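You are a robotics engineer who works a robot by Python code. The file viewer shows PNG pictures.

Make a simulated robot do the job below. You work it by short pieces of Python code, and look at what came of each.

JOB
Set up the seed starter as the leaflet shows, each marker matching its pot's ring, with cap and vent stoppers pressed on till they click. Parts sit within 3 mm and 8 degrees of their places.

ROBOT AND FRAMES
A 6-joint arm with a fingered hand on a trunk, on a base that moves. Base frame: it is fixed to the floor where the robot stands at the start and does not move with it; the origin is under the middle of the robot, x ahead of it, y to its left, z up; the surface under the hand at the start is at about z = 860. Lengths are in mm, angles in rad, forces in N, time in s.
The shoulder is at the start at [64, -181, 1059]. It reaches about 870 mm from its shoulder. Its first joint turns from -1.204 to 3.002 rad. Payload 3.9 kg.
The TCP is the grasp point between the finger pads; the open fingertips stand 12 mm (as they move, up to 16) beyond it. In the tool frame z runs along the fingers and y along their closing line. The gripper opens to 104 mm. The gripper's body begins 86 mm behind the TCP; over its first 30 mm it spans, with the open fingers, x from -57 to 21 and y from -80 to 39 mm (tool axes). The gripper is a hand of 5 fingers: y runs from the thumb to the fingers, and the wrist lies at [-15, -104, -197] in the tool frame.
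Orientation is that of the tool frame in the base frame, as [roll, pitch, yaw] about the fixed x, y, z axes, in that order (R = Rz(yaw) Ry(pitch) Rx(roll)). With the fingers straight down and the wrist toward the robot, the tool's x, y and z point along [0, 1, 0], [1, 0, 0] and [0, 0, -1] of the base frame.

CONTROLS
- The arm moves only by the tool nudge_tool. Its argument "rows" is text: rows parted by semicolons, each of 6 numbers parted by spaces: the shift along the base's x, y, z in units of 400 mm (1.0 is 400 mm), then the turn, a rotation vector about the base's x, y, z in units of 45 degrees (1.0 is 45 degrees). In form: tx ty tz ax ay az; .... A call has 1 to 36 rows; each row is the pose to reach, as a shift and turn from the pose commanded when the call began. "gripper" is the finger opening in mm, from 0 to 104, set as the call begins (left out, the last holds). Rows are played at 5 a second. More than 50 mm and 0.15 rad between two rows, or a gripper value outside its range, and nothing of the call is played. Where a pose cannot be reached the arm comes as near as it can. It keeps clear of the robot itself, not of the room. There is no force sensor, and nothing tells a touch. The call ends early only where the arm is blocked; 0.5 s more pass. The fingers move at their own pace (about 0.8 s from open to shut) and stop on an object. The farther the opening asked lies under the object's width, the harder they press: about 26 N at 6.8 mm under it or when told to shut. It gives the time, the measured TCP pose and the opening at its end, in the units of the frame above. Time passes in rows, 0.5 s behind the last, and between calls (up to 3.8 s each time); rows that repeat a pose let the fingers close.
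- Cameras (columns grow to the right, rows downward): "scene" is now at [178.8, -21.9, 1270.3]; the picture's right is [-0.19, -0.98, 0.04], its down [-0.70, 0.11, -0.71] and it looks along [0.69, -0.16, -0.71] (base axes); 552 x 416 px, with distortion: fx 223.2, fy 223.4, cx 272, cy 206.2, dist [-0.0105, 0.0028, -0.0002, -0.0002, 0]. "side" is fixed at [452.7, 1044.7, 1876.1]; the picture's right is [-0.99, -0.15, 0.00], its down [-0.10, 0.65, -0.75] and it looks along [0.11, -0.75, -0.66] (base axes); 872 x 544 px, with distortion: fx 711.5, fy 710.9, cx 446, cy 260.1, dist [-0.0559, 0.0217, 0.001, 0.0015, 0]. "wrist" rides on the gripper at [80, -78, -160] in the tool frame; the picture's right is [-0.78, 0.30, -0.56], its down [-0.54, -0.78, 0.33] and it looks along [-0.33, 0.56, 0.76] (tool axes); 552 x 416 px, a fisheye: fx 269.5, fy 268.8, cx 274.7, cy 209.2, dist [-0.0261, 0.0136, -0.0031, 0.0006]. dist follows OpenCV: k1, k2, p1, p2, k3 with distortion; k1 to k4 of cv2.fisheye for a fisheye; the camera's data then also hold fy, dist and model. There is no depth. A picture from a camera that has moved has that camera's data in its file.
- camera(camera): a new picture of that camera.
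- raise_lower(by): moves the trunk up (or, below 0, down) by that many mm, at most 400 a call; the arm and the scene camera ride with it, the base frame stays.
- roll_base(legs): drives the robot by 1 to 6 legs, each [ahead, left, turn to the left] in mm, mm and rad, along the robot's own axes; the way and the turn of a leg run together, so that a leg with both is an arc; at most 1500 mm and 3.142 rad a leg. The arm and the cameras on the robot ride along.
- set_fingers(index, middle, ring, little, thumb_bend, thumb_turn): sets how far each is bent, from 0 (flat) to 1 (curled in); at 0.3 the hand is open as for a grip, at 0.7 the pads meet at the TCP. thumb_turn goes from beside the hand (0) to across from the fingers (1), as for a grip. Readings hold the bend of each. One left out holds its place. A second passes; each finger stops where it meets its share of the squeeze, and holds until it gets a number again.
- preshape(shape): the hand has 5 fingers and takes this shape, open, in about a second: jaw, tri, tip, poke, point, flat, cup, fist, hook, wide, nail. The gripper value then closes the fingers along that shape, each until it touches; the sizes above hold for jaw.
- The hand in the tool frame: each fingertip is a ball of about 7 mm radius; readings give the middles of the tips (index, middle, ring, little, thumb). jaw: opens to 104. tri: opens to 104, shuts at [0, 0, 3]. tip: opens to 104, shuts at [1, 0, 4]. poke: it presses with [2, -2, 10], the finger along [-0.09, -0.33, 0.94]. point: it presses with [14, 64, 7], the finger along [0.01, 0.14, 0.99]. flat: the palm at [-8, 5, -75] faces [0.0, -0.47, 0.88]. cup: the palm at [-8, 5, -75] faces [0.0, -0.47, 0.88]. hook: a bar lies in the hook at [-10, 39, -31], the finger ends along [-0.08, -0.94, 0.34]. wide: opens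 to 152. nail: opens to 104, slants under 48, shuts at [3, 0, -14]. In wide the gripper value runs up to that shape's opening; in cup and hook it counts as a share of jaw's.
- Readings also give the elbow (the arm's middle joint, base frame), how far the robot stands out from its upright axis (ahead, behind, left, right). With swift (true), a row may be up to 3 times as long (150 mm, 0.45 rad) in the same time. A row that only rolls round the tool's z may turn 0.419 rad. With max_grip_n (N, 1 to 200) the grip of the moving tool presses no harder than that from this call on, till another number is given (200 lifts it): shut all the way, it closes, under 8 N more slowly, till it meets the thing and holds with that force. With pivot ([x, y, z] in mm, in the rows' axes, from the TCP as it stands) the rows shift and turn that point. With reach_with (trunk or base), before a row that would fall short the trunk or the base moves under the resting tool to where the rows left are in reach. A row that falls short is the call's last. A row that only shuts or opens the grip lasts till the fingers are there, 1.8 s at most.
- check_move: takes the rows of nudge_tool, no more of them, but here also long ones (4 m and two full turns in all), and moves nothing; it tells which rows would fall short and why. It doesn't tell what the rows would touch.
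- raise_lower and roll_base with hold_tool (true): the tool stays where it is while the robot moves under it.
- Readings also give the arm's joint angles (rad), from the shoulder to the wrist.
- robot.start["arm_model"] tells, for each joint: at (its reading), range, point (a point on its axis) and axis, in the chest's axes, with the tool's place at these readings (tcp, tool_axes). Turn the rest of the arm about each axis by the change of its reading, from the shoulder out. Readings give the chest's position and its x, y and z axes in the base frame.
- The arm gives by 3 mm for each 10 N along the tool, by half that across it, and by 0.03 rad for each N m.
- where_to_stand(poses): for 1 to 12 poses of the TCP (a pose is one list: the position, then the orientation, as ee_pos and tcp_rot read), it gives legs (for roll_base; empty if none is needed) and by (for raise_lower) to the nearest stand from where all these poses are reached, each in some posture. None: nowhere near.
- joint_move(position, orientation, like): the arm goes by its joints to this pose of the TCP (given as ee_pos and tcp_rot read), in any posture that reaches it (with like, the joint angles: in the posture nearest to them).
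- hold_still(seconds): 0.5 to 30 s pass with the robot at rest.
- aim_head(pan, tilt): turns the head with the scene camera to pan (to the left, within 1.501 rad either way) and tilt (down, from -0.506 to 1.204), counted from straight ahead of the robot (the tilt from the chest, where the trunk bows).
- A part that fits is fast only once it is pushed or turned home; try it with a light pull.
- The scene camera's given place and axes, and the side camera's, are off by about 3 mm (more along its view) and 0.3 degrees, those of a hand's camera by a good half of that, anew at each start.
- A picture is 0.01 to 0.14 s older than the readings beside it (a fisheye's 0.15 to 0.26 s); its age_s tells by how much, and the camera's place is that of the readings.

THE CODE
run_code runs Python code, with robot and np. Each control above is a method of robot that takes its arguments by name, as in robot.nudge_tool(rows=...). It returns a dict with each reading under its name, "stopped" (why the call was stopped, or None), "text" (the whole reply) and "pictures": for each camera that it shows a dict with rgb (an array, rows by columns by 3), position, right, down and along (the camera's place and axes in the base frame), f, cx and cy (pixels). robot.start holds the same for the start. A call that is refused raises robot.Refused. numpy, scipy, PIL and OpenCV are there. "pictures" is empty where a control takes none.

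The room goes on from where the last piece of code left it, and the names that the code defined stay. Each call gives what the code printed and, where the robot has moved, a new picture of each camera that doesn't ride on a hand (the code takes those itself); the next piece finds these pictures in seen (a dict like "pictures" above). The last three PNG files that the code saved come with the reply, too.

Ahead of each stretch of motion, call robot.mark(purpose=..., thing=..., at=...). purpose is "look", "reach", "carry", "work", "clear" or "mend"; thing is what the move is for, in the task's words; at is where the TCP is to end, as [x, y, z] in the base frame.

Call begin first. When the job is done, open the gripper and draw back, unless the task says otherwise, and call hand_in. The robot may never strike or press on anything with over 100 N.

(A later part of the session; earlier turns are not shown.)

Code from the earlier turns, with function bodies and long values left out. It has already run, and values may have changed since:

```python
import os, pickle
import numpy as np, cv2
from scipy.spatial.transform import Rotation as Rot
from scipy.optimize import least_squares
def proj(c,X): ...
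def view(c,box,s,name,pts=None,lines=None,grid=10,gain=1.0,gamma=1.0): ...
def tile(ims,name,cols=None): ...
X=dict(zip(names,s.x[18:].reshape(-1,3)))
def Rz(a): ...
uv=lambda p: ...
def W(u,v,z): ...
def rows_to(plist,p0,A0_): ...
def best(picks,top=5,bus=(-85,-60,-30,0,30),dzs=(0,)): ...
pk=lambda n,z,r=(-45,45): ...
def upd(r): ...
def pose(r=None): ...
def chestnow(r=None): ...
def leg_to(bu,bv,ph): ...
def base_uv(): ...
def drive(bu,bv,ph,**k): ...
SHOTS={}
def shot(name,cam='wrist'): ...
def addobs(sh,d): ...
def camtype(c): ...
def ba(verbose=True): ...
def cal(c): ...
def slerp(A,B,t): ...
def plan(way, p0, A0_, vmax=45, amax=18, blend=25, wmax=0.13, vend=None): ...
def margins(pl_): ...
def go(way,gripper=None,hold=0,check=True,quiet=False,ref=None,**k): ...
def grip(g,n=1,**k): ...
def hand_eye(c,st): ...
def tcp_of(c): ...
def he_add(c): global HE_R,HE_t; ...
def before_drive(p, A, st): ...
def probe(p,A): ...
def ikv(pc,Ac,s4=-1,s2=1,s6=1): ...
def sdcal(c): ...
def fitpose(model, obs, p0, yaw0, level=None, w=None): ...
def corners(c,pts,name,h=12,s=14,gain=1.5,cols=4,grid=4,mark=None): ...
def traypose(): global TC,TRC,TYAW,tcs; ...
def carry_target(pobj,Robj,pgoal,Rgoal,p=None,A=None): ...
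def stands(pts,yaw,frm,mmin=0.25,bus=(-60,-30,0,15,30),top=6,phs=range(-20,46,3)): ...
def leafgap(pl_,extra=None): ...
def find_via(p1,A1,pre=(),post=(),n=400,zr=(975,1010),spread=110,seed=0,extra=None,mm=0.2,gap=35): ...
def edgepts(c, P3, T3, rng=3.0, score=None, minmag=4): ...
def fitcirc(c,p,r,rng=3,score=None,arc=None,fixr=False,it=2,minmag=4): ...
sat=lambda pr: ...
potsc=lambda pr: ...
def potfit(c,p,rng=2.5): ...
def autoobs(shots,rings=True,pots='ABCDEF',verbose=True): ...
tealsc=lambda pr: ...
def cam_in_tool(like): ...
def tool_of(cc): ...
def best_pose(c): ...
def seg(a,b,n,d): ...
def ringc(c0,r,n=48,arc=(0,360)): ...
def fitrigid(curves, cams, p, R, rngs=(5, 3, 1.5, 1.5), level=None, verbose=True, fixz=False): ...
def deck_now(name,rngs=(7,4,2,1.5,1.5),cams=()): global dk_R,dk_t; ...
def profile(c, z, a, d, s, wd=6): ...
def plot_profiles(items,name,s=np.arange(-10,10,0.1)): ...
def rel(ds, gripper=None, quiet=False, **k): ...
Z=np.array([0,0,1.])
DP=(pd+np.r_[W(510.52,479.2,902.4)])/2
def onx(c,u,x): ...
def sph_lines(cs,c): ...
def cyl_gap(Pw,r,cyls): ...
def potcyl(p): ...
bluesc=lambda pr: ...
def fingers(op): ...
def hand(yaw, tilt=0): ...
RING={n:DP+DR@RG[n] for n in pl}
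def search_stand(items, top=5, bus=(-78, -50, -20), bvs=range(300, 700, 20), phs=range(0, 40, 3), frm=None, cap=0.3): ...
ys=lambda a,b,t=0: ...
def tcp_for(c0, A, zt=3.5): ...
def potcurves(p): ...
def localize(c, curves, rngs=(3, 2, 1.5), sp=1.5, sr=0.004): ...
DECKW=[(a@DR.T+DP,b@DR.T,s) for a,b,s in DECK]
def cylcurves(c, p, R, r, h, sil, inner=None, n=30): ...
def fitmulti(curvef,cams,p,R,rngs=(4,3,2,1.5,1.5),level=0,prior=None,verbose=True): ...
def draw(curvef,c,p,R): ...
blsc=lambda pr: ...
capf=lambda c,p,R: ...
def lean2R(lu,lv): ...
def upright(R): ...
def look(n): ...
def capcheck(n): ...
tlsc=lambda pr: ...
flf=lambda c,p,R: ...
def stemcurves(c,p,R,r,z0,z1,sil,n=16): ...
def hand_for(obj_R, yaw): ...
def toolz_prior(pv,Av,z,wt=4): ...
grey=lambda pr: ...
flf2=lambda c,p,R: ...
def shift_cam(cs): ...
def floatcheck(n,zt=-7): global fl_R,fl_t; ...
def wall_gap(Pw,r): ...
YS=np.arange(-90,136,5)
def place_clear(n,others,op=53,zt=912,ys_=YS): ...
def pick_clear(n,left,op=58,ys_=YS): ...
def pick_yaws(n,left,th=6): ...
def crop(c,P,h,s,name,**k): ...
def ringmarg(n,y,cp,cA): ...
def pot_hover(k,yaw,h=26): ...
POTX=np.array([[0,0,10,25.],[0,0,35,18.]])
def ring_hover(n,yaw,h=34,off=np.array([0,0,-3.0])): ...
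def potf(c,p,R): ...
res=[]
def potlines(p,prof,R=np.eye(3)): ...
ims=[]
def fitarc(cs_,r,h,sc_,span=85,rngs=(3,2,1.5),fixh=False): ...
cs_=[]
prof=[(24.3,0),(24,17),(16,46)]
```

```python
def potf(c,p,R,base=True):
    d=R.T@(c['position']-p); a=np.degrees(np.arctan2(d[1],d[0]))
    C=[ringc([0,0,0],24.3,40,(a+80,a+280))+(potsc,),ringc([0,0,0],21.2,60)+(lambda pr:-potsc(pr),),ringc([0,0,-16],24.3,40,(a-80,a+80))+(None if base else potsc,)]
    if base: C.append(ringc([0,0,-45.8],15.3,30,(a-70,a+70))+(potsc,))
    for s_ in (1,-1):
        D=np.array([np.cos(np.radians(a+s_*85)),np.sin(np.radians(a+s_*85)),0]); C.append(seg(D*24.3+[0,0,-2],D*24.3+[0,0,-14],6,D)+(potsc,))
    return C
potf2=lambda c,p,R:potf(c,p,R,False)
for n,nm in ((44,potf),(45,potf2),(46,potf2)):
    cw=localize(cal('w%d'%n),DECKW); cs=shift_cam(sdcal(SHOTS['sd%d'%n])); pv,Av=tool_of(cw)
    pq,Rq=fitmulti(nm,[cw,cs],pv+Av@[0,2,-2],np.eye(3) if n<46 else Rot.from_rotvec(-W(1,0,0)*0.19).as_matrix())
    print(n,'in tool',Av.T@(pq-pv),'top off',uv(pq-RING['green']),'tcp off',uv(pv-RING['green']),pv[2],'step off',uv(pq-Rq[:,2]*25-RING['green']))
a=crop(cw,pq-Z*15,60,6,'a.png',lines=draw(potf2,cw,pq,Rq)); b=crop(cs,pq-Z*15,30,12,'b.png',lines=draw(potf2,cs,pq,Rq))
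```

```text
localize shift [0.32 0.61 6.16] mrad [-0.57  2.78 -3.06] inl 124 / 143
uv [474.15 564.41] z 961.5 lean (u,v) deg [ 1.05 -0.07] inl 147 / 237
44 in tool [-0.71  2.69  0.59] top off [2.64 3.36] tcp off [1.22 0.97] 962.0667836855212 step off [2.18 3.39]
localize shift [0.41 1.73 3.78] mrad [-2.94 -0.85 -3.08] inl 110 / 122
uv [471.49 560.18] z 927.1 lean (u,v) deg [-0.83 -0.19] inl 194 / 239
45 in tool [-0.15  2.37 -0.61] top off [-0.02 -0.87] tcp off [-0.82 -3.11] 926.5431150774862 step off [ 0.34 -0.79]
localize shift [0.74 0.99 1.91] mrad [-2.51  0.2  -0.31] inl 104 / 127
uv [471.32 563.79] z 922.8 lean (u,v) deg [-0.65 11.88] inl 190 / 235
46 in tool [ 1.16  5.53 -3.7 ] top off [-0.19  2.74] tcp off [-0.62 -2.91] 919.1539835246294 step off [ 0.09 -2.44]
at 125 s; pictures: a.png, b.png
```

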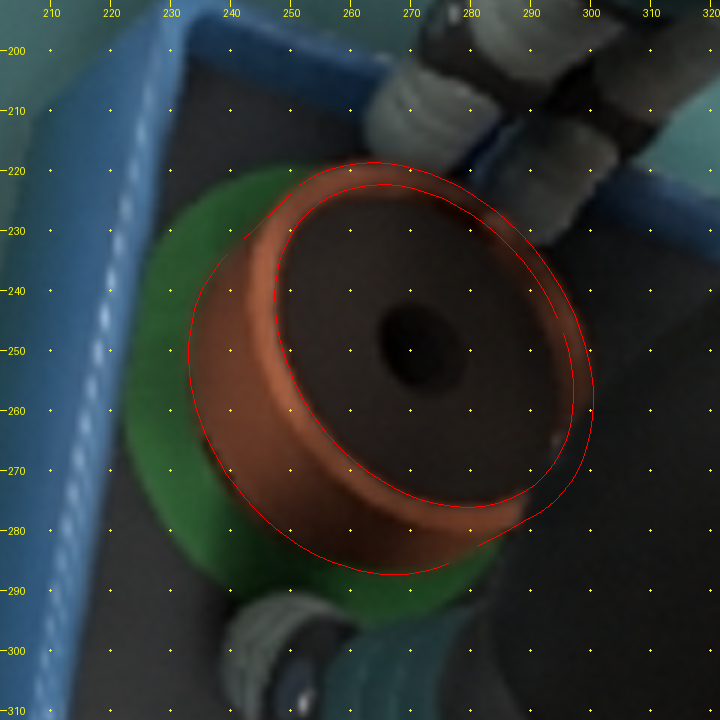

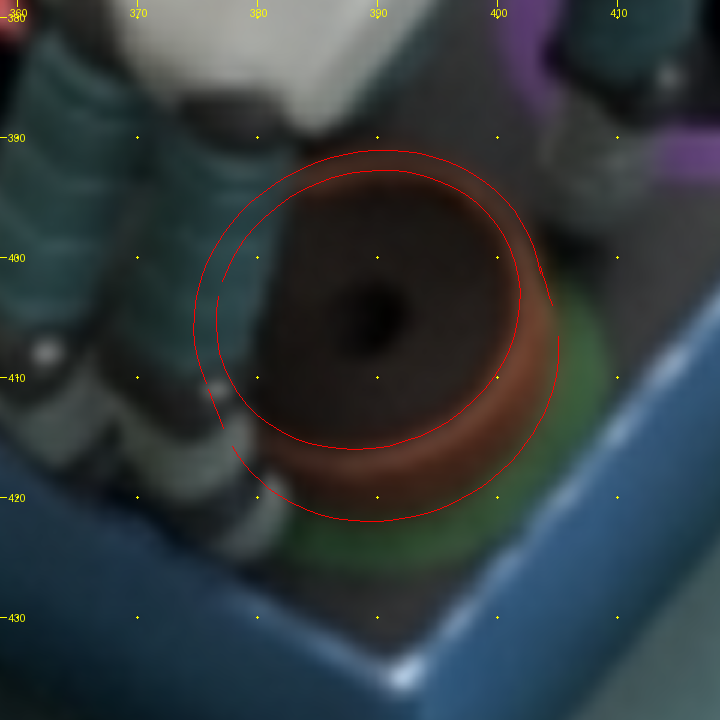

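```python
p,A=pose(); d=W(0.1,4.0,0)+Z*2.5
robot.mark(purpose='mend',thing='first pot in the green ring',at=list(map(float,p+d)))
r=rel([d,d,d],gripper=42,max_grip_n=5)
def potmeas(n,ring,R0=np.eye(3),p0=None,base=False,pic=True,level=0):
    w,sd=look(n); cw=localize(cal(w),DECKW); cs=shift_cam(sd); pv,Av=tool_of(cw); nm=potf if base else potf2
    pq,Rq=fitmulti(nm,[cw,cs],pv+Av@[0,2,-2] if p0 is None else p0,R0,level=level)
    print('in tool',Av.T@(pq-pv),'top off',uv(pq-RING[ring]),'step off',uv(pq-Rq[:,2]*25-RING[ring]),'tcp off',uv(pv-RING[ring]),round(pv[2],1))
    if pic: tile([crop(cw,pq-Z*15,60,5,'t.png',lines=draw(nm,cw,pq,Rq),gamma=.8),crop(cs,pq-Z*15,30,10,'t.png',lines=draw(nm,cs,pq,Rq),gamma=.8)],'a.png',cols=2); import os; os.remove('t.png')
    return pq,Rq
pq,Rq=potmeas(47,'green',Rq,pq)
```

```text
t 126.1 moved uv [0.25 4.11] dz 1.5 z 920.6 grip 42.4 None
localize shift [0.1  0.43 1.27] mrad [-4.02 -0.27 -2.9 ] inl 116 / 138
uv [472.44 562.59] z 918.7 lean (u,v) deg [ 0.91 -0.3 ] inl 132 / 194
in tool [-1.4   0.82  3.24] top off [0.93 1.54] step off [0.54 1.67] tcp off [-0.64  1.15] 921.9
at 126 s; pictures: scene, side, a.png
```

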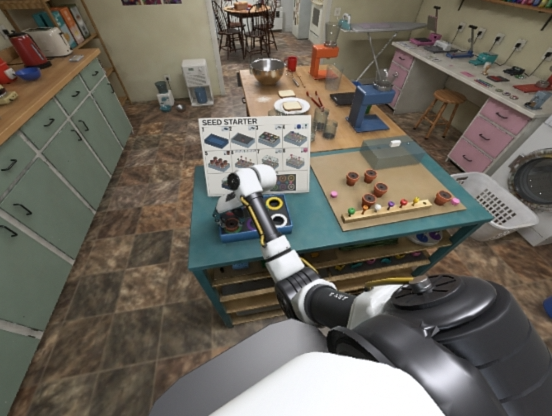

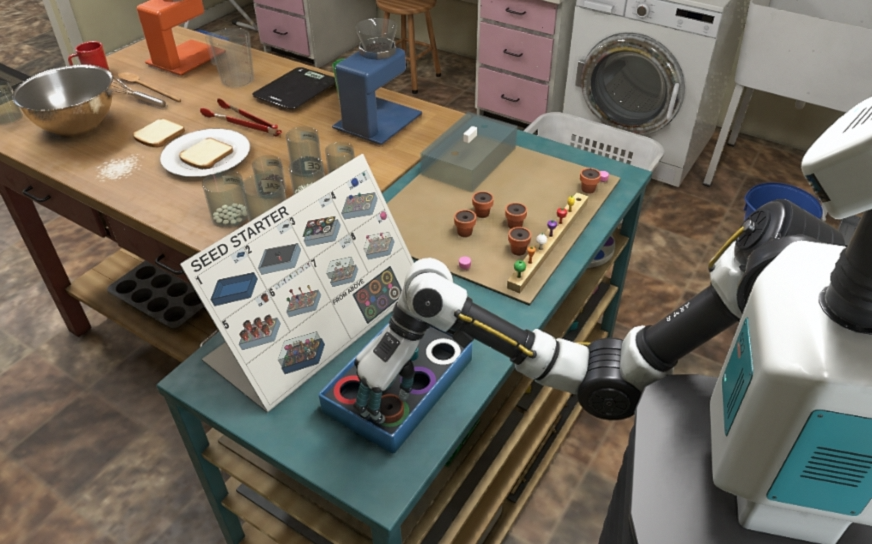

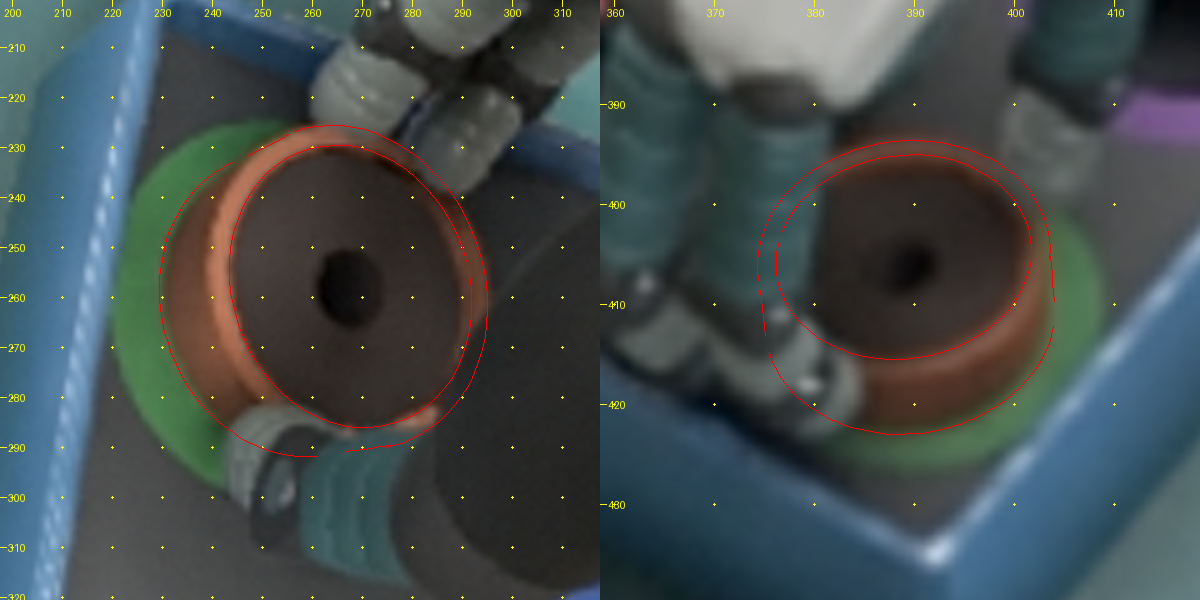

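```python
p0,A0_=pose(); p1,A1=pot_hover('B',-35)
way=find_via(p1+Z*25,A1,pre=[(p0+Z*42,A0_)],post=[(p1,A1)],zr=(975,995))
robot.mark(purpose='reach',thing='second pot',at=list(map(float,p1-Z*26)))
def go2(way,pre=1,gripper=None,hold=0,**k):
    # as go, with 'pre' rows at the start pose to let the fingers open
    p0,A0_=pose(); kw={a:k.pop(a) for a in ('max_grip_n',) if a in k}
    pl_=[(p0,A0_)]*pre+plan(way,p0,A0_,**k); pl_+=[pl_[-1]]*hold; rows=rows_to(pl_,p0,A0_)
    t=robot.check_move(rows=rows)['text']
    if 'fall short' in t and 'no row' not in t.lower(): print('CHECK:',t,margins(pl_)); raise RuntimeError('would fall short')
    if gripper is not None: kw['gripper']=gripper
    r=upd(robot.nudge_tool(rows=rows,**kw)); p,A=pose()
    print('t',r['t'],'rows',len(pl_),'tcp',p,'err',p-way[-1][0],'rot err mrad',1000*Rot.from_matrix(A@way[-1][1].T).as_rotvec(),'grip',r['grip_width'],'stopped',r['stopped']); return r
r=go2(way,gripper=58,max_grip_n=10,hold=1)
def potlook(n,k):
    w,sd=look(n); cw=cal(w); f=potfit(cw,X['pot'+k],rng=4); f=potfit(cw,f[0]); p,A=pose()
    print(f,uv(f[0]),uv(X['pot'+k]),'in tool',A.T@(f[0]-p))
    tile([crop(cw,f[0],80,4,'t.png',lines=[ringc(f[0],24.2,60)[0]],grid=20),crop(sd,DP,80,4,'t.png',grid=50)],'a.png',cols=2); os.remove('t.png'); return f[0]
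import os
pp=potlook(48,'B')
```

```text
via [564.79 253.71] 976 yaw 18 min margin 0.16 leaf gap 45
t 131.4 rows 21 tcp [ 591.3 -197.1  939.6] err [-0.67 -1.64  0.49] rot err mrad [-4.26  5.58  0.77] grip 57.7 stopped None
(array([ 592.57, -193.5 ,  915.61]), np.float64(24.397347785175693), np.float64(20.821947333582994), 0.43, np.float64(0.5467325250476733)) [621.52  47.99] [621.64  46.37] in tool [ 3.18 -2.36 23.97]
at 131 s; pictures: scene, side, a.png
```

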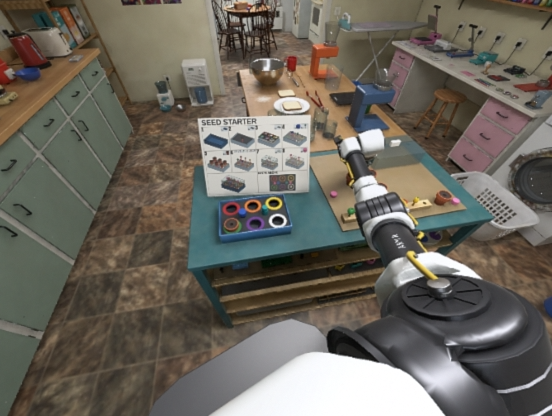

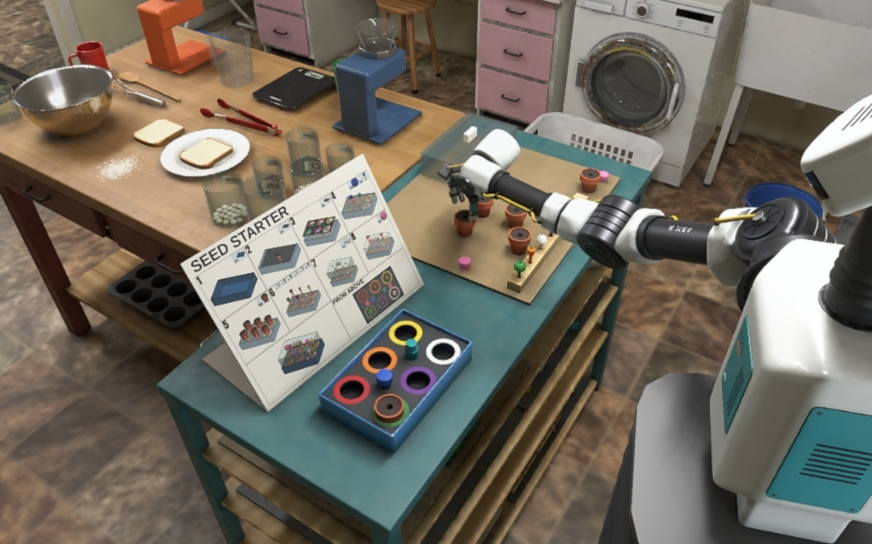

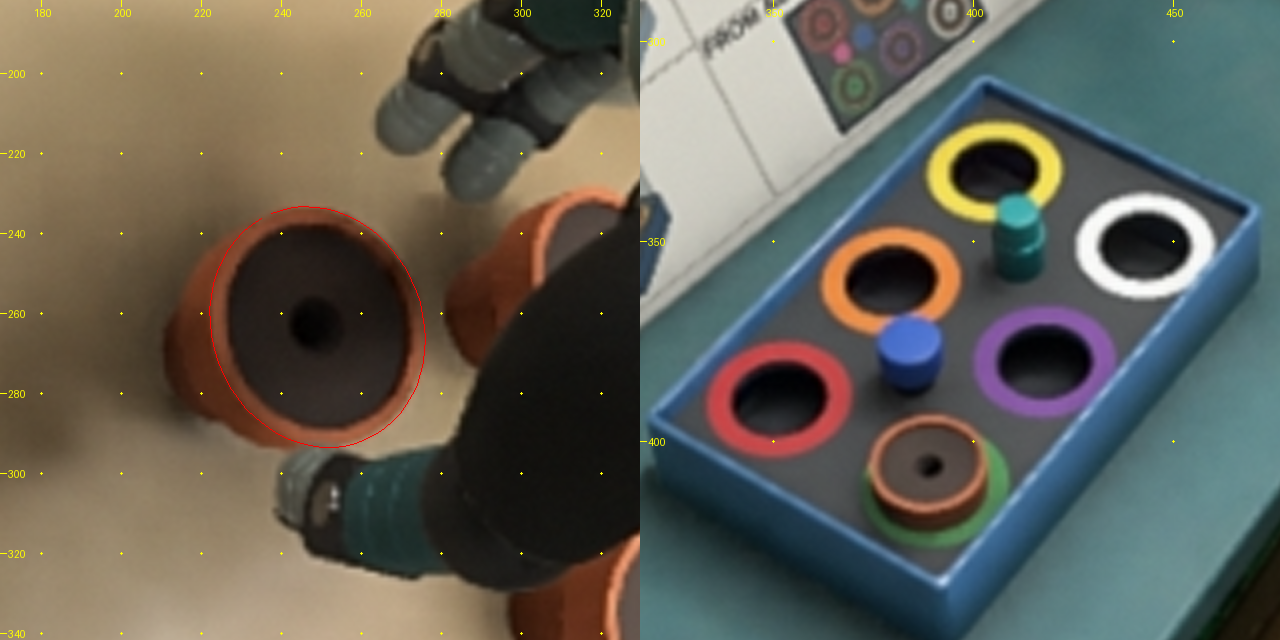

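```python
def pick_pot(pp,name):
    pp=pp.copy(); pp[2]=916.2; p,A=pose()
    go([(tcp_for(pp-Z*5.5,A),A)],amax=12)
    r=grip(30,max_grip_n=10); return r
def carry_pot(ring,yaw,name,corr=(0,0),lift=55,run=True):
    p0,A0_=pose(); A1=hand(yaw); p1=np.r_[RING[ring][:2],931]-A1@[0,2.3,-3]+W(corr[0],corr[1],0)
    way=find_via(p1+Z*68,A1,pre=[(p0+Z*lift,A0_)],post=[(p1,A1)],zr=(995,1015),extra=POTX)
    pl_=plan(way,p0,A0_,vend=10); print(np.round(margins(pl_),2)); print(np.round([np.r_[uv(p),p[2]] for p,A in pl_]).T)
    if run:
        robot.mark(purpose='carry',thing=name+' into the '+ring+' ring',at=list(map(float,p1-Z*11)))
        go(way,hold=1,vend=10)
    return way
r=pick_pot(pp,'second pot')
assert 39<r['grip_width']<47
way=carry_pot('purple',84,'second pot',lift=62,run=False)
```

```text
t 133.1 rows 3 tcp [ 593.9 -193.4  913.1] err [ 1.4  0.5 -1.1] rot err mrad [0.3  1.38 0.99] grip 57.7 stopped None
t 134.3 grip 41.3 tcp [593.5, -193.6, 912.9] tips [[9.4, 26.8, 4.3], [-8.7, 27.2, 4.1], [-25.6, -7.3, -60.9], [-34.9, -7.2, -66.1], [-0.1, -28.2, 2.9]] None
via [521.06 317.86] 995 yaw 43 min margin 0.21 leaf gap 62
[0.29 0.4  0.56 0.7  0.72 0.74 0.75 0.73 0.7  0.68 0.68 0.68 0.63 0.56 0.48 0.4  0.31 0.22 0.2  0.24 0.27 0.28]
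[[622. 622. 617. 607. 598. 588. 579. 569. 559. 550. 540. 531. 521. 512. 502. 492. 483. 473. 468. 468. 468. 468.]
 [ 48.  48.  63.  88. 114. 139. 165. 190. 216. 241. 267. 292. 318. 347. 376. 405. 434. 463. 478. 479. 479. 479.]
 [925. 955. 976. 978. 980. 982. 984. 986. 987. 989. 991. 993. 995. 995. 995. 996. 996. 996. 980. 953. 935. 928.]]
at 134 s; pictures: scene, side
```

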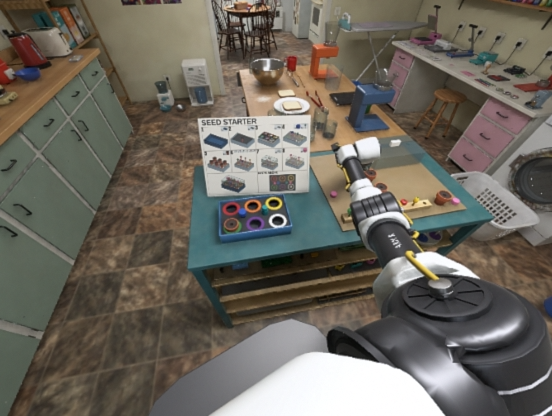

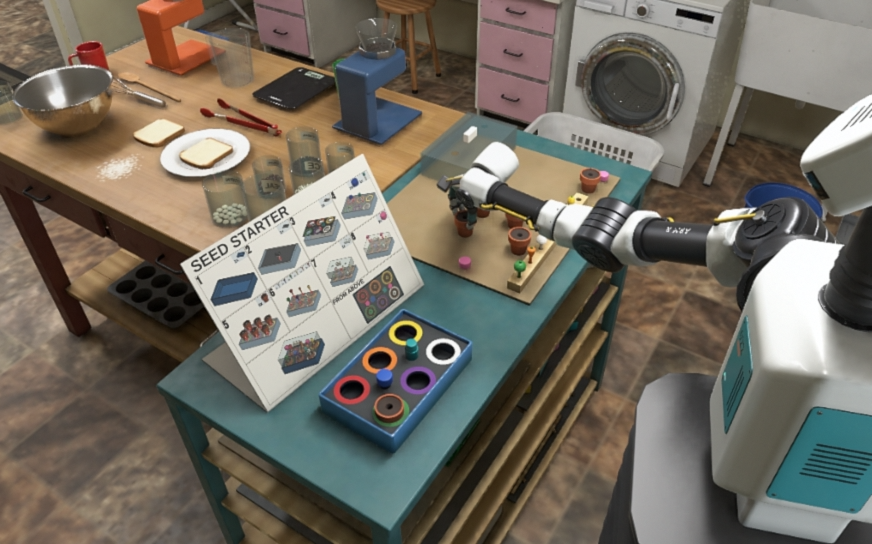

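```python
def inhand(n):
    w=shot('w%d'%n); cw=cal(w); p,A=pose(); pq,Rq=fitmulti(potf,[cw],p+A@[0,2,-2],np.eye(3),prior=toolz_prior(p,A,-2,wt=1)); print('in hand',A.T@(pq-p)); return pq,Rq
inhand(49)
robot.mark(purpose='carry',thing='second pot into the purple ring',at=list(map(float,way[-1][0]-Z*11)))
go(way,hold=1,vend=10)
pq,Rq=potmeas(50,'purple')
```

```text
uv [621.93  45.92] z 914.9 lean (u,v) deg [0.8  0.02] inl 97 / 127
in hand [-2.21  0.95 -1.97]
t 139.7 rows 23 tcp [616.  264.3 928.4] err [0.12 0.92 0.4 ] rot err mrad [ 4.27  9.06 -3.17] grip 41.1 stopped None
localize shift [-0.37  2.39  1.52] mrad [-1.22  0.04 -2.12] inl 151 / 179
uv [469.69 481.69] z 931.8 lean (u,v) deg [ 0.77 -0.02] inl 157 / 196
in tool [-2.43  0.41 -1.67] top off [1.25 0.38] step off [0.91 0.39] tcp off [-1.22  0.23] 930.2
at 140 s; pictures: scene, side, a.png
```

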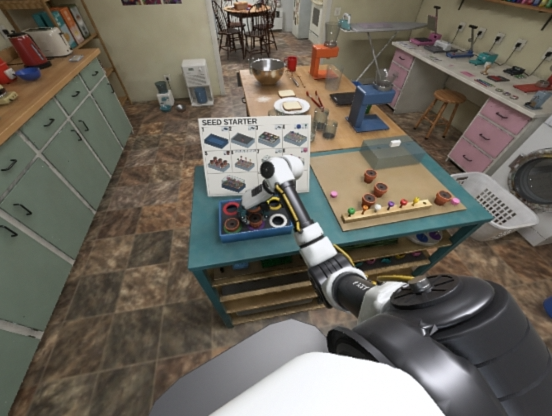

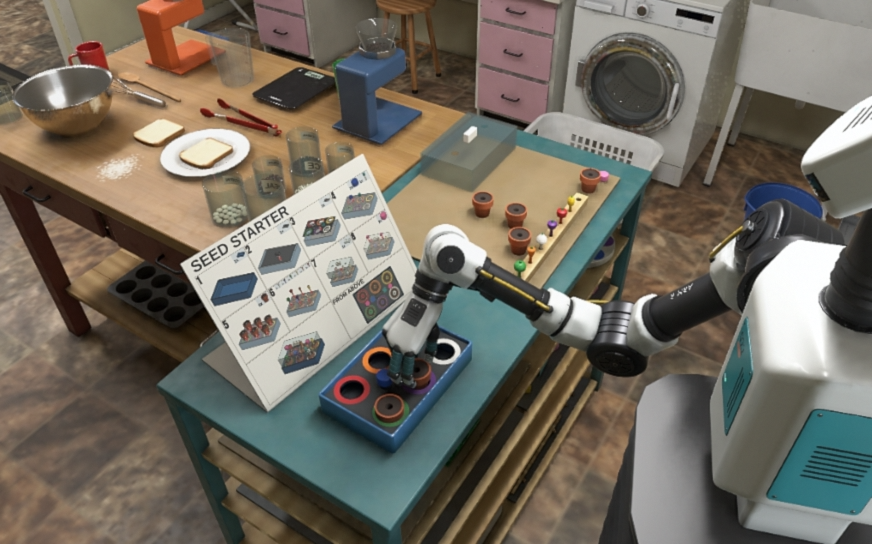

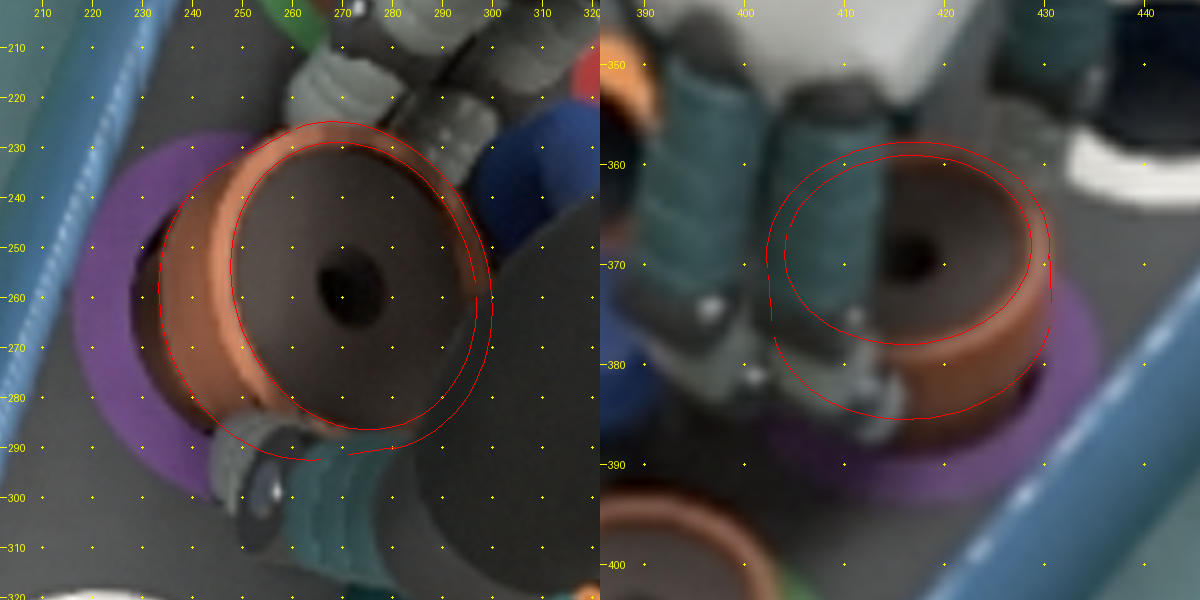

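```python
def lower_pot(pq,Rq,ring,ztop=919.3,aim=(0.3,0.4)):
    o=uv(pq-Rq[:,2]*25-RING[ring]); d=W(aim[0]-o[0],aim[1]-o[1],0); h=pq[2]-ztop
    return rel([d-Z*2,d-Z*h*.6,d-Z*h,d-Z*h])
lower_pot(pq,Rq,'purple'); pq,Rq=potmeas(51,'purple')
```

```text
t 140.8 moved uv [-0.8 -1.2] dz -11.3 z 917.1 grip 41.1 None
localize shift [ 1.21  1.21 -0.17] mrad [-0.91  2.43 -2.99] inl 139 / 166
uv [470.45 480.63] z 919.8 lean (u,v) deg [-0.4   1.99] inl 139 / 186
in tool [-1.67  0.28 -2.65] top off [ 2.01 -0.68] step off [ 2.18 -1.55] tcp off [ 0.3  -0.77] 917.1
at 141 s; pictures: scene, side, a.png
```

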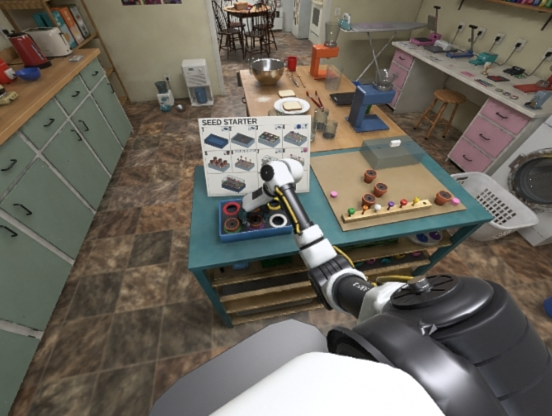

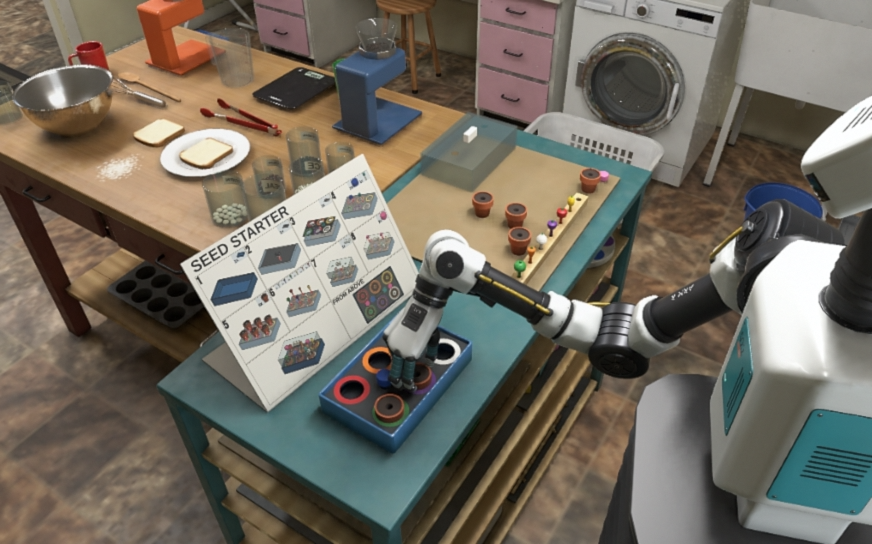

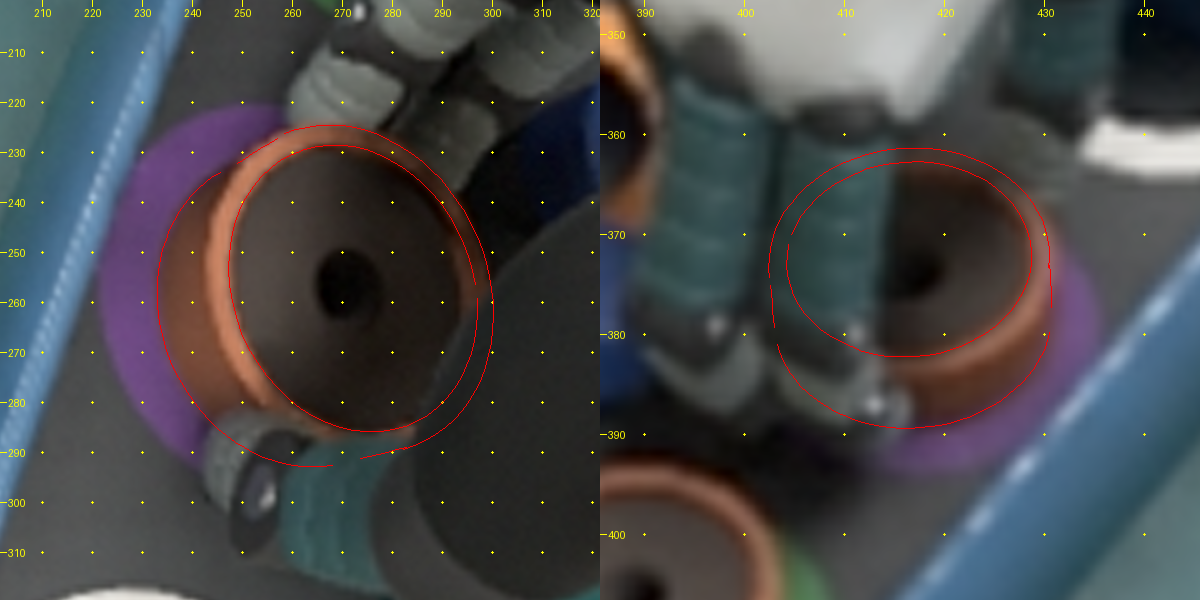

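```python
print(dict(zip(YS,np.round(pick_clear('D','CDEF')))))
def to_pot(k,yaw,name,rise=42,zr=(975,995)):
    p0,A0_=pose(); p1,A1=pot_hover(k,yaw)
    way=find_via(p1+Z*25,A1,pre=[(p0+Z*rise,A0_)],post=[(p1,A1)],zr=zr)
    robot.mark(purpose='reach',thing=name,at=list(map(float,p1-Z*26)))
    return go2(way,gripper=58,max_grip_n=10,hold=1)
assert pick_clear('D','CDEF',ys_=[-25])[0]>6
to_pot('D',-25,'third pot'); pp=potlook(52,'D')
```

```text
{np.int64(-90): np.float64(25.0), np.int64(-85): np.float64(23.0), np.int64(-80): np.float64(20.0), np.int64(-75): np.float64(18.0), np.int64(-70): np.float64(17.0), np.int64(-65): np.float64(16.0), np.int64(-60): np.float64(15.0), np.int64(-55): np.float64(15.0), np.int64(-50): np.float64(16.0), np.int64(-45): np.float64(17.0), np.int64(-40): np.float64(19.0), np.int64(-35): np.float64(17.0), np.int64(-30): np.float64(15.0), np.int64(-25): np.float64(14.0), np.int64(-20): np.float64(12.0), np.int64(-15): np.float64(12.0), np.int64(-10): np.float64(12.0), np.int64(-5): np.float64(10.0), np.int64(0): np.float64(8.0), np.int64(5): np.float64(7.0), np.int64(10): np.float64(6.0), np.int64(15): np.float64(7.0), np.int64(20): np.float64(8.0), np.int64(25): np.float64(9.0), np.int64(30): np.float64(12.0), np.int64(35): np.float64(14.0), np.int64(40): np.float64(18.0), np.int64(45): np.float64(21.0), np.int64(50): np.float64(25.0), np.int64(55): np.float64(29.0), np.int64(60): np.float64(33.0), np.int64(65): np.float64(33.0), np.int64(70): np.float64(30.0), np.int64(75): np.float64(27.0), np.int64(80): np.float64(24.0), np.int64(85): np.float64(22.0), np.int64(90): np.float64(19.0), np.int64(95): np.float64(18.0), np.int64(100): np.float64(16.0), np.int64(105): np.float64(16.0), np.int64(110): np.float64(15.0), np.int64(115): np.float64(14.0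), np.int64(120): np.float64(12.0), np.int64(125): np.float64(11.0), np.int64(130): np.float64(10.0), np.int64(135): np.float64(10.0)}
via [519.19 100.07] 975 yaw 12 min margin 0.24 leaf gap 109
t 146.3 rows 21 tcp [ 482.3 -237.5  937.6] err [ 0.33  1.47 -1.49] rot err mrad [-4.31  5.55  6.23] grip 57.4 stopped None
(array([ 482.09, -239.89,  915.59]), np.float64(24.96324165765365), np.float64(21.206101230187702), 0.46, np.float64(0.7100579665098937)) [537.2  -37.14] [536.58 -35.94] in tool [-1.62  1.62 22.02]
at 146 s; pictures: scene, side, a.png
```

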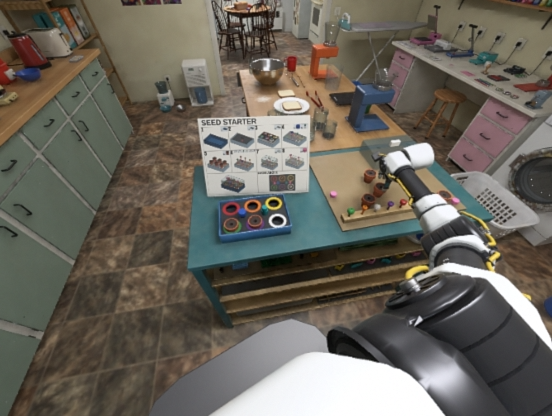

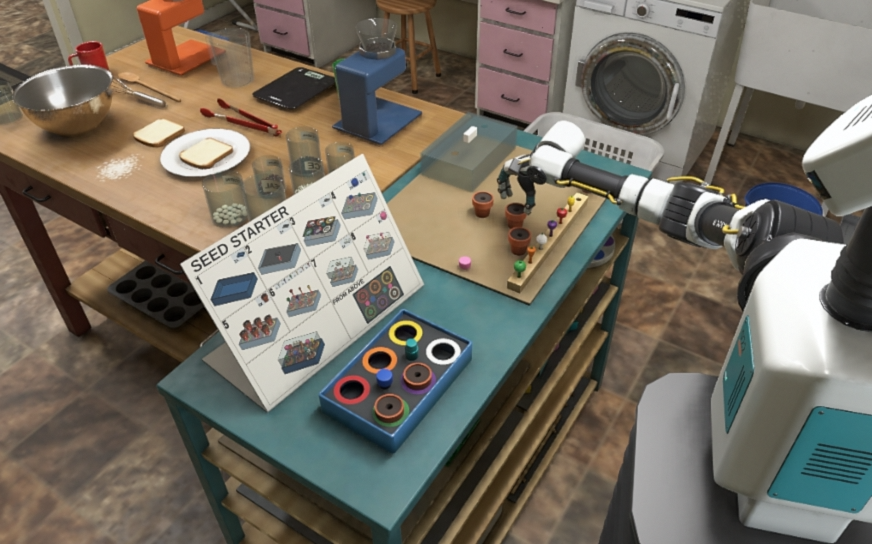

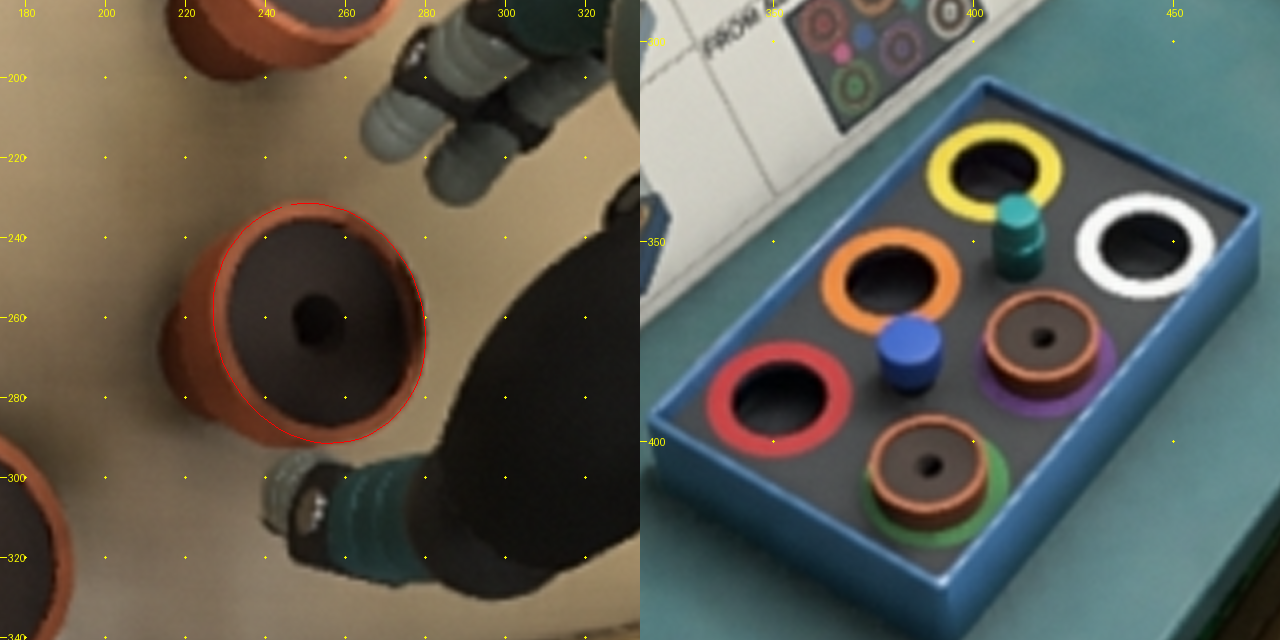

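```python
def carry_pot(n,ring,yaw,name,bias=(0.1,1.0),lift=62,run=True):
    pq,Rq=inhand(n); p0,A0_=pose(); o=A0_.T@(pq-p0); o[2]=-2.5
    A1=hand(yaw); p1=np.r_[RING[ring][:2],931]-A1@o-W(bias[0],bias[1],0)
    way=find_via(p1+Z*68,A1,pre=[(p0+Z*lift,A0_)],post=[(p1,A1)],zr=(995,1015),extra=POTX)
    pl_=plan(way,p0,A0_,vend=10); print(np.round(margins(pl_),2)); print(np.round([np.r_[uv(p),p[2]] for p,A in pl_]).T)
    assert abs(Rq[2,2])>0.997 and np.linalg.norm(o[:2])<5
    if run:
        robot.mark(purpose='carry',thing=name+' into the '+ring+' ring',at=list(map(float,p1-Z*11)))
        go(way,hold=1,vend=10)
    return way
r=pick_pot(pp,'third pot'); assert 39<r['grip_width']<47
way=carry_pot(53,'red',75,'third pot',lift=68)
pq,Rq=potmeas(54,'red')
```

```text
t 147.6 rows 3 tcp [ 482.  -239.9  913.5] err [-0.1  0.4 -0.7] rot err mrad [-0.87 -0.81  0.01] grip 57.4 stopped None
t 148.8 grip 42.1 tcp [481.6, -239.6, 915.1] tips [[9.6, 27.8, 3.6], [-8.9, 27.2, 3.5], [-25.5, -7.0, -61.0], [-35.1, -7.9, -66.1], [0.0, -29.8, 3.9]] None
uv [539.14 -35.29] z 913.3 lean (u,v) deg [1.19 8.58] inl 71 / 123
in hand [2.67 1.54 1.74]
via [555.02 342.87] 995 yaw 41 min margin 0.28 leaf gap 78
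[0.53 0.6  0.52 0.46 0.44 0.47 0.52 0.59 0.68 0.67 0.58 0.5  0.43 0.36 0.31 0.28 0.3  0.34 0.33 0.33]
[[537. 537. 537. 539. 542. 544. 546. 548. 550. 552. 554. 555. 556. 556. 556. 557. 557. 557. 557. 557.]
 [-37. -37. -20.  22.  64. 106. 148. 190. 232. 273. 315. 358. 402. 445. 489. 533. 554. 555. 555. 555.]
 [927. 957. 983. 985. 986. 988. 989. 990. 992. 993. 994. 995. 995. 996. 996. 996. 980. 953. 935. 928.]]
Traceback (most recent call last):
  File "code120", line 12, in <module>
    way=carry_pot(53,'red',75,'third pot',lift=68)
  File "code120", line 6, in carry_pot
    assert abs(Rq[2,2])>0.997 and np.linalg.norm(o[:2])<5
           ^^^^^^^^^^^^^^^^^^^^^^^^^^^^^^^^^^^^^^^^^^^^^^
AssertionError
at 149 s; pictures: scene, side
```

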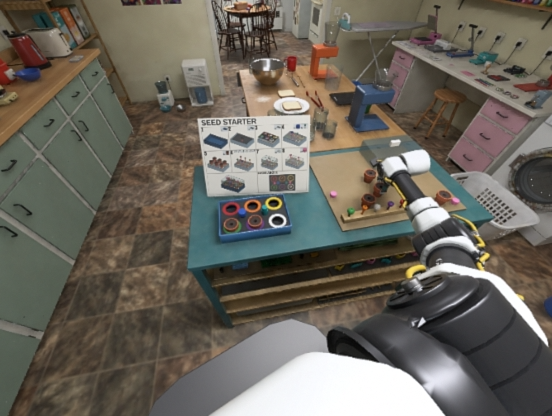

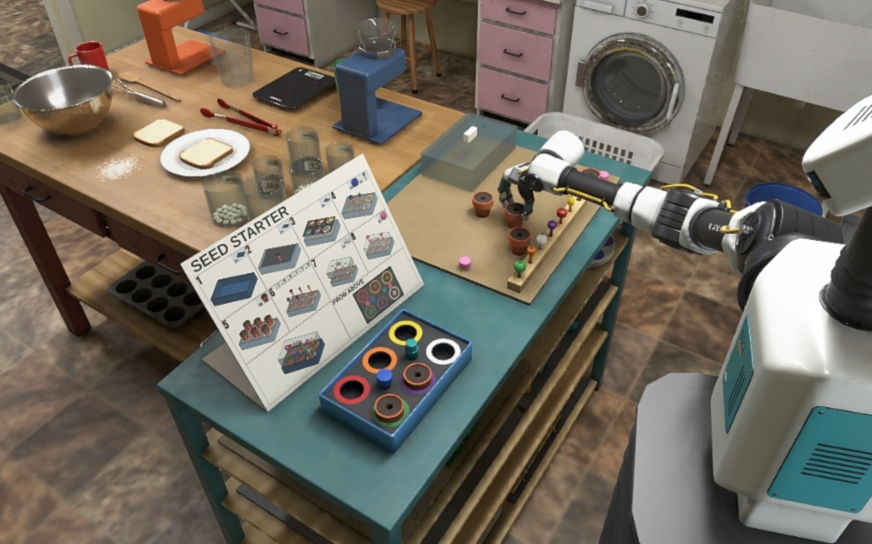

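```python
pq,Rq=inhand(54); cw=cal('w54'); p,A=pose()
c49=cal('w49')
tile([view(cw,(215,205,315,305),6,'t.png',lines=draw(potf,cw,pq,Rq),gamma=.7),view(cw,(215,205,315,305),6,'t.png',gamma=.7),view(c49,(215,205,315,305),6,'t.png',gamma=.7)],'a.png',cols=3); os.remove('t.png')
```

```text
uv [539.06 -35.9 ] z 914.2 lean (u,v) deg [0.55 1.01] inl 130 / 154
in hand [2.07 1.72 0.92]
at 149 s; pictures: a.png
```

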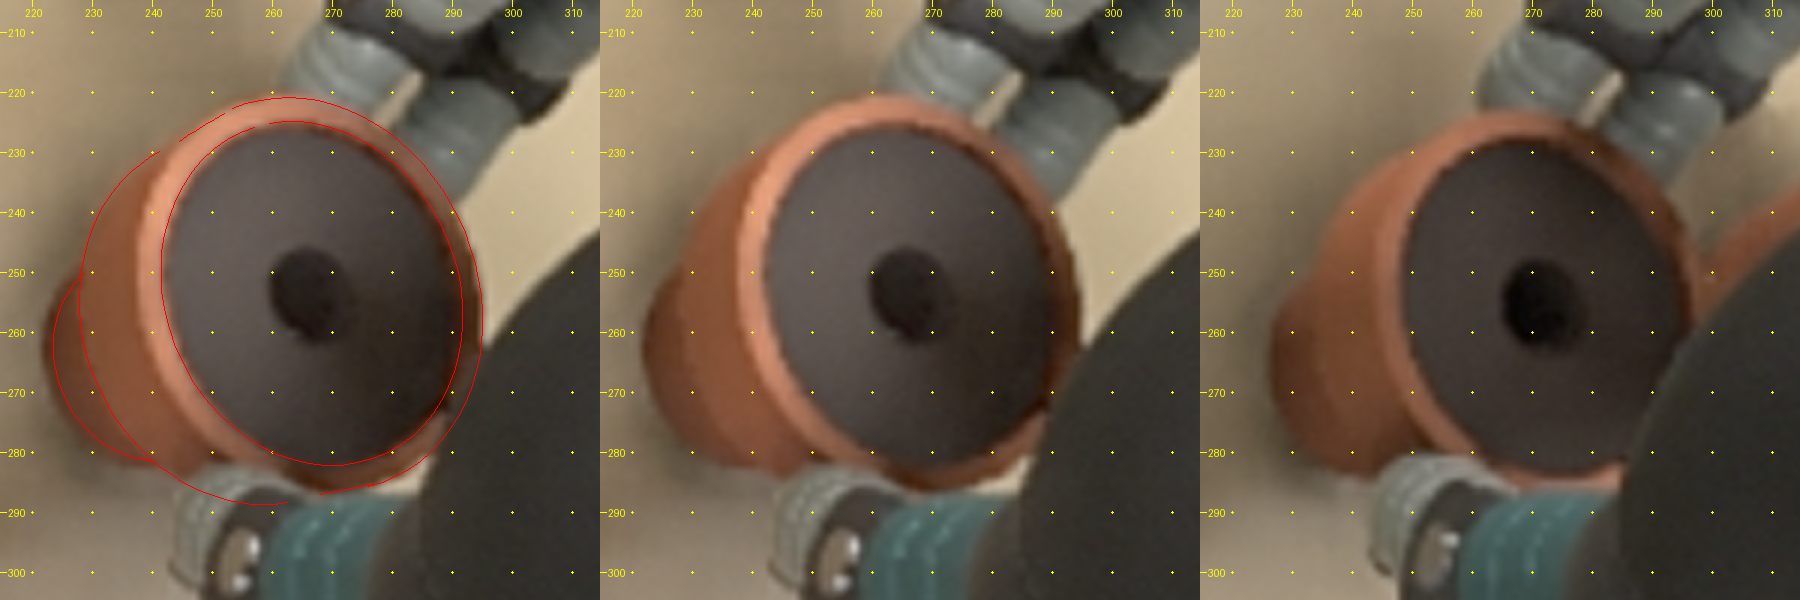

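```python
def inhand(n):
    w=shot('w%d'%n); cw=cal(w); p,A=pose(); best=None
    pq,Rq=fitmulti(potf,[cw],p+A@[0,2,-2],np.eye(3),prior=toolz_prior(p,A,-1.5,wt=1),level=60,rngs=(5,4,3,2),verbose=False)
    pq,Rq=fitmulti(potf,[cw],pq,Rq,prior=toolz_prior(p,A,-1.5,wt=1),rngs=(2,1.5,1.5)); print('in hand',A.T@(pq-p)); return pq,Rq
def carry_pot(n,ring,yaw,name,bias=(0.1,1.0),lift=62,run=True):
    pq,Rq=inhand(n); p0,A0_=pose(); o=A0_.T@(pq-p0); o[2]-=1
    A1=hand(yaw); p1=np.r_[RING[ring][:2],931]-A1@o-W(bias[0],bias[1],0)
    way=find_via(p1+Z*68,A1,pre=[(p0+Z*lift,A0_)],post=[(p1,A1)],zr=(995,1015),extra=POTX)
    pl_=plan(way,p0,A0_,vend=10); print(np.round(margins(pl_),2)); print(np.round([np.r_[uv(p),p[2]] for p,A in pl_]).T)
    assert abs(Rq[2,2])>0.997 and np.linalg.norm(o[:2])<5
    if run:
        robot.mark(purpose='carry',thing=name+' into the '+ring+' ring',at=list(map(float,p1-Z*11)))
        go(way,hold=1,vend=10)
    return way
way=carry_pot(55,'red',75,'third pot',lift=68)
pq,Rq=potmeas(56,'red')
```

```text
uv [538.99 -35.81] z 914.3 lean (u,v) deg [0.61 1.06] inl 122 / 153
in hand [2.13 1.63 0.74]
via [554.65 342.9 ] 995 yaw 41 min margin 0.27 leaf gap 79
[0.53 0.6  0.52 0.46 0.44 0.47 0.52 0.59 0.67 0.67 0.59 0.5  0.43 0.36 0.31 0.27 0.29 0.34 0.33 0.33]
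[[537. 537. 537. 539. 541. 543. 545. 547. 549. 551. 553. 555. 555. 556. 556. 556. 557. 557. 557. 557.]
 [-37. -37. -20.  22.  64. 106. 148. 190. 232. 274. 316. 358. 402. 445. 489. 533. 554. 555. 555. 555.]
 [927. 957. 983. 985. 986. 988. 989. 990. 992. 993. 994. 995. 996. 997. 998. 998. 982. 955. 938. 931.]]
t 153.6 rows 21 tcp [726.4 298.  929.8] err [-0.09 -1.5  -0.94] rot err mrad [ 5.01  7.5  -1.09] grip 40.6 stopped None
localize shift [-1.48  2.41  1.14] mrad [-1.26  7.67 -4.26] inl 127 / 163
uv [555.15 555.95] z 931.0 lean (u,v) deg [ 3.41 -1.49] inl 172 / 250
in tool [ 1.86  0.53 -0.25] top off [ 0.1  -1.89] step off [-1.39 -1.24] tcp off [ 1.76 -2.89] 930.8
at 154 s; pictures: scene, side, a.png
```

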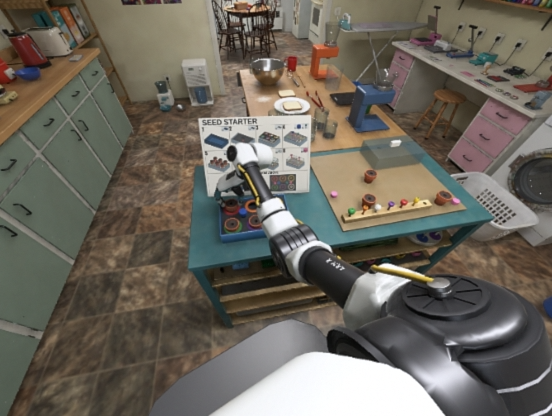

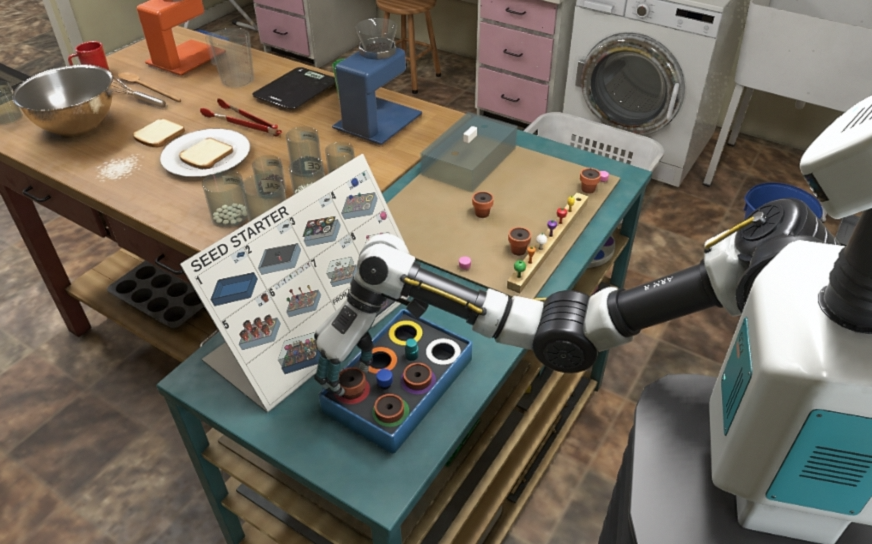

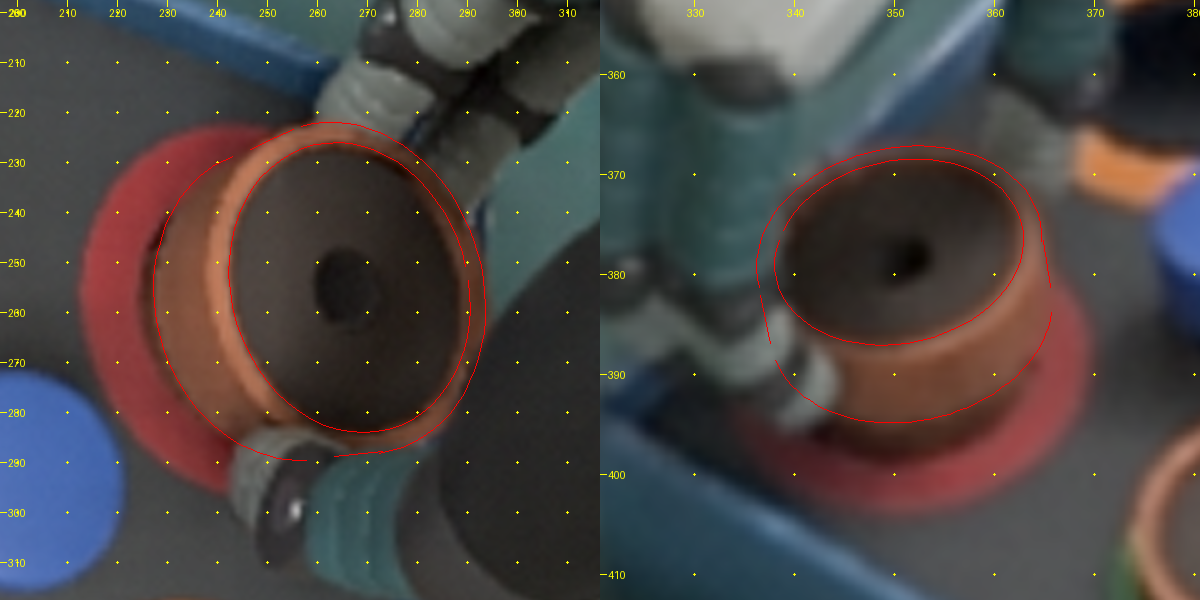

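```python
lower_pot(pq,Rq,'red',ztop=920.3); pq,Rq=potmeas(57,'red')
```

```text
t 154.6 moved uv [1.93 1.88] dz -7.4 z 922.4 grip 40.6 None
localize shift [-1.73  2.26  1.81] mrad [-1.64  6.5  -3.88] inl 126 / 164
uv [556.01 557.55] z 925.6 lean (u,v) deg [-3.25 -0.29] inl 160 / 213
in tool [ 2.46  0.65 -0.16] top off [ 0.96 -0.29] step off [ 2.38 -0.16] tcp off [ 3.17 -1.56] 925.5
at 155 s; pictures: scene, side, a.png
```

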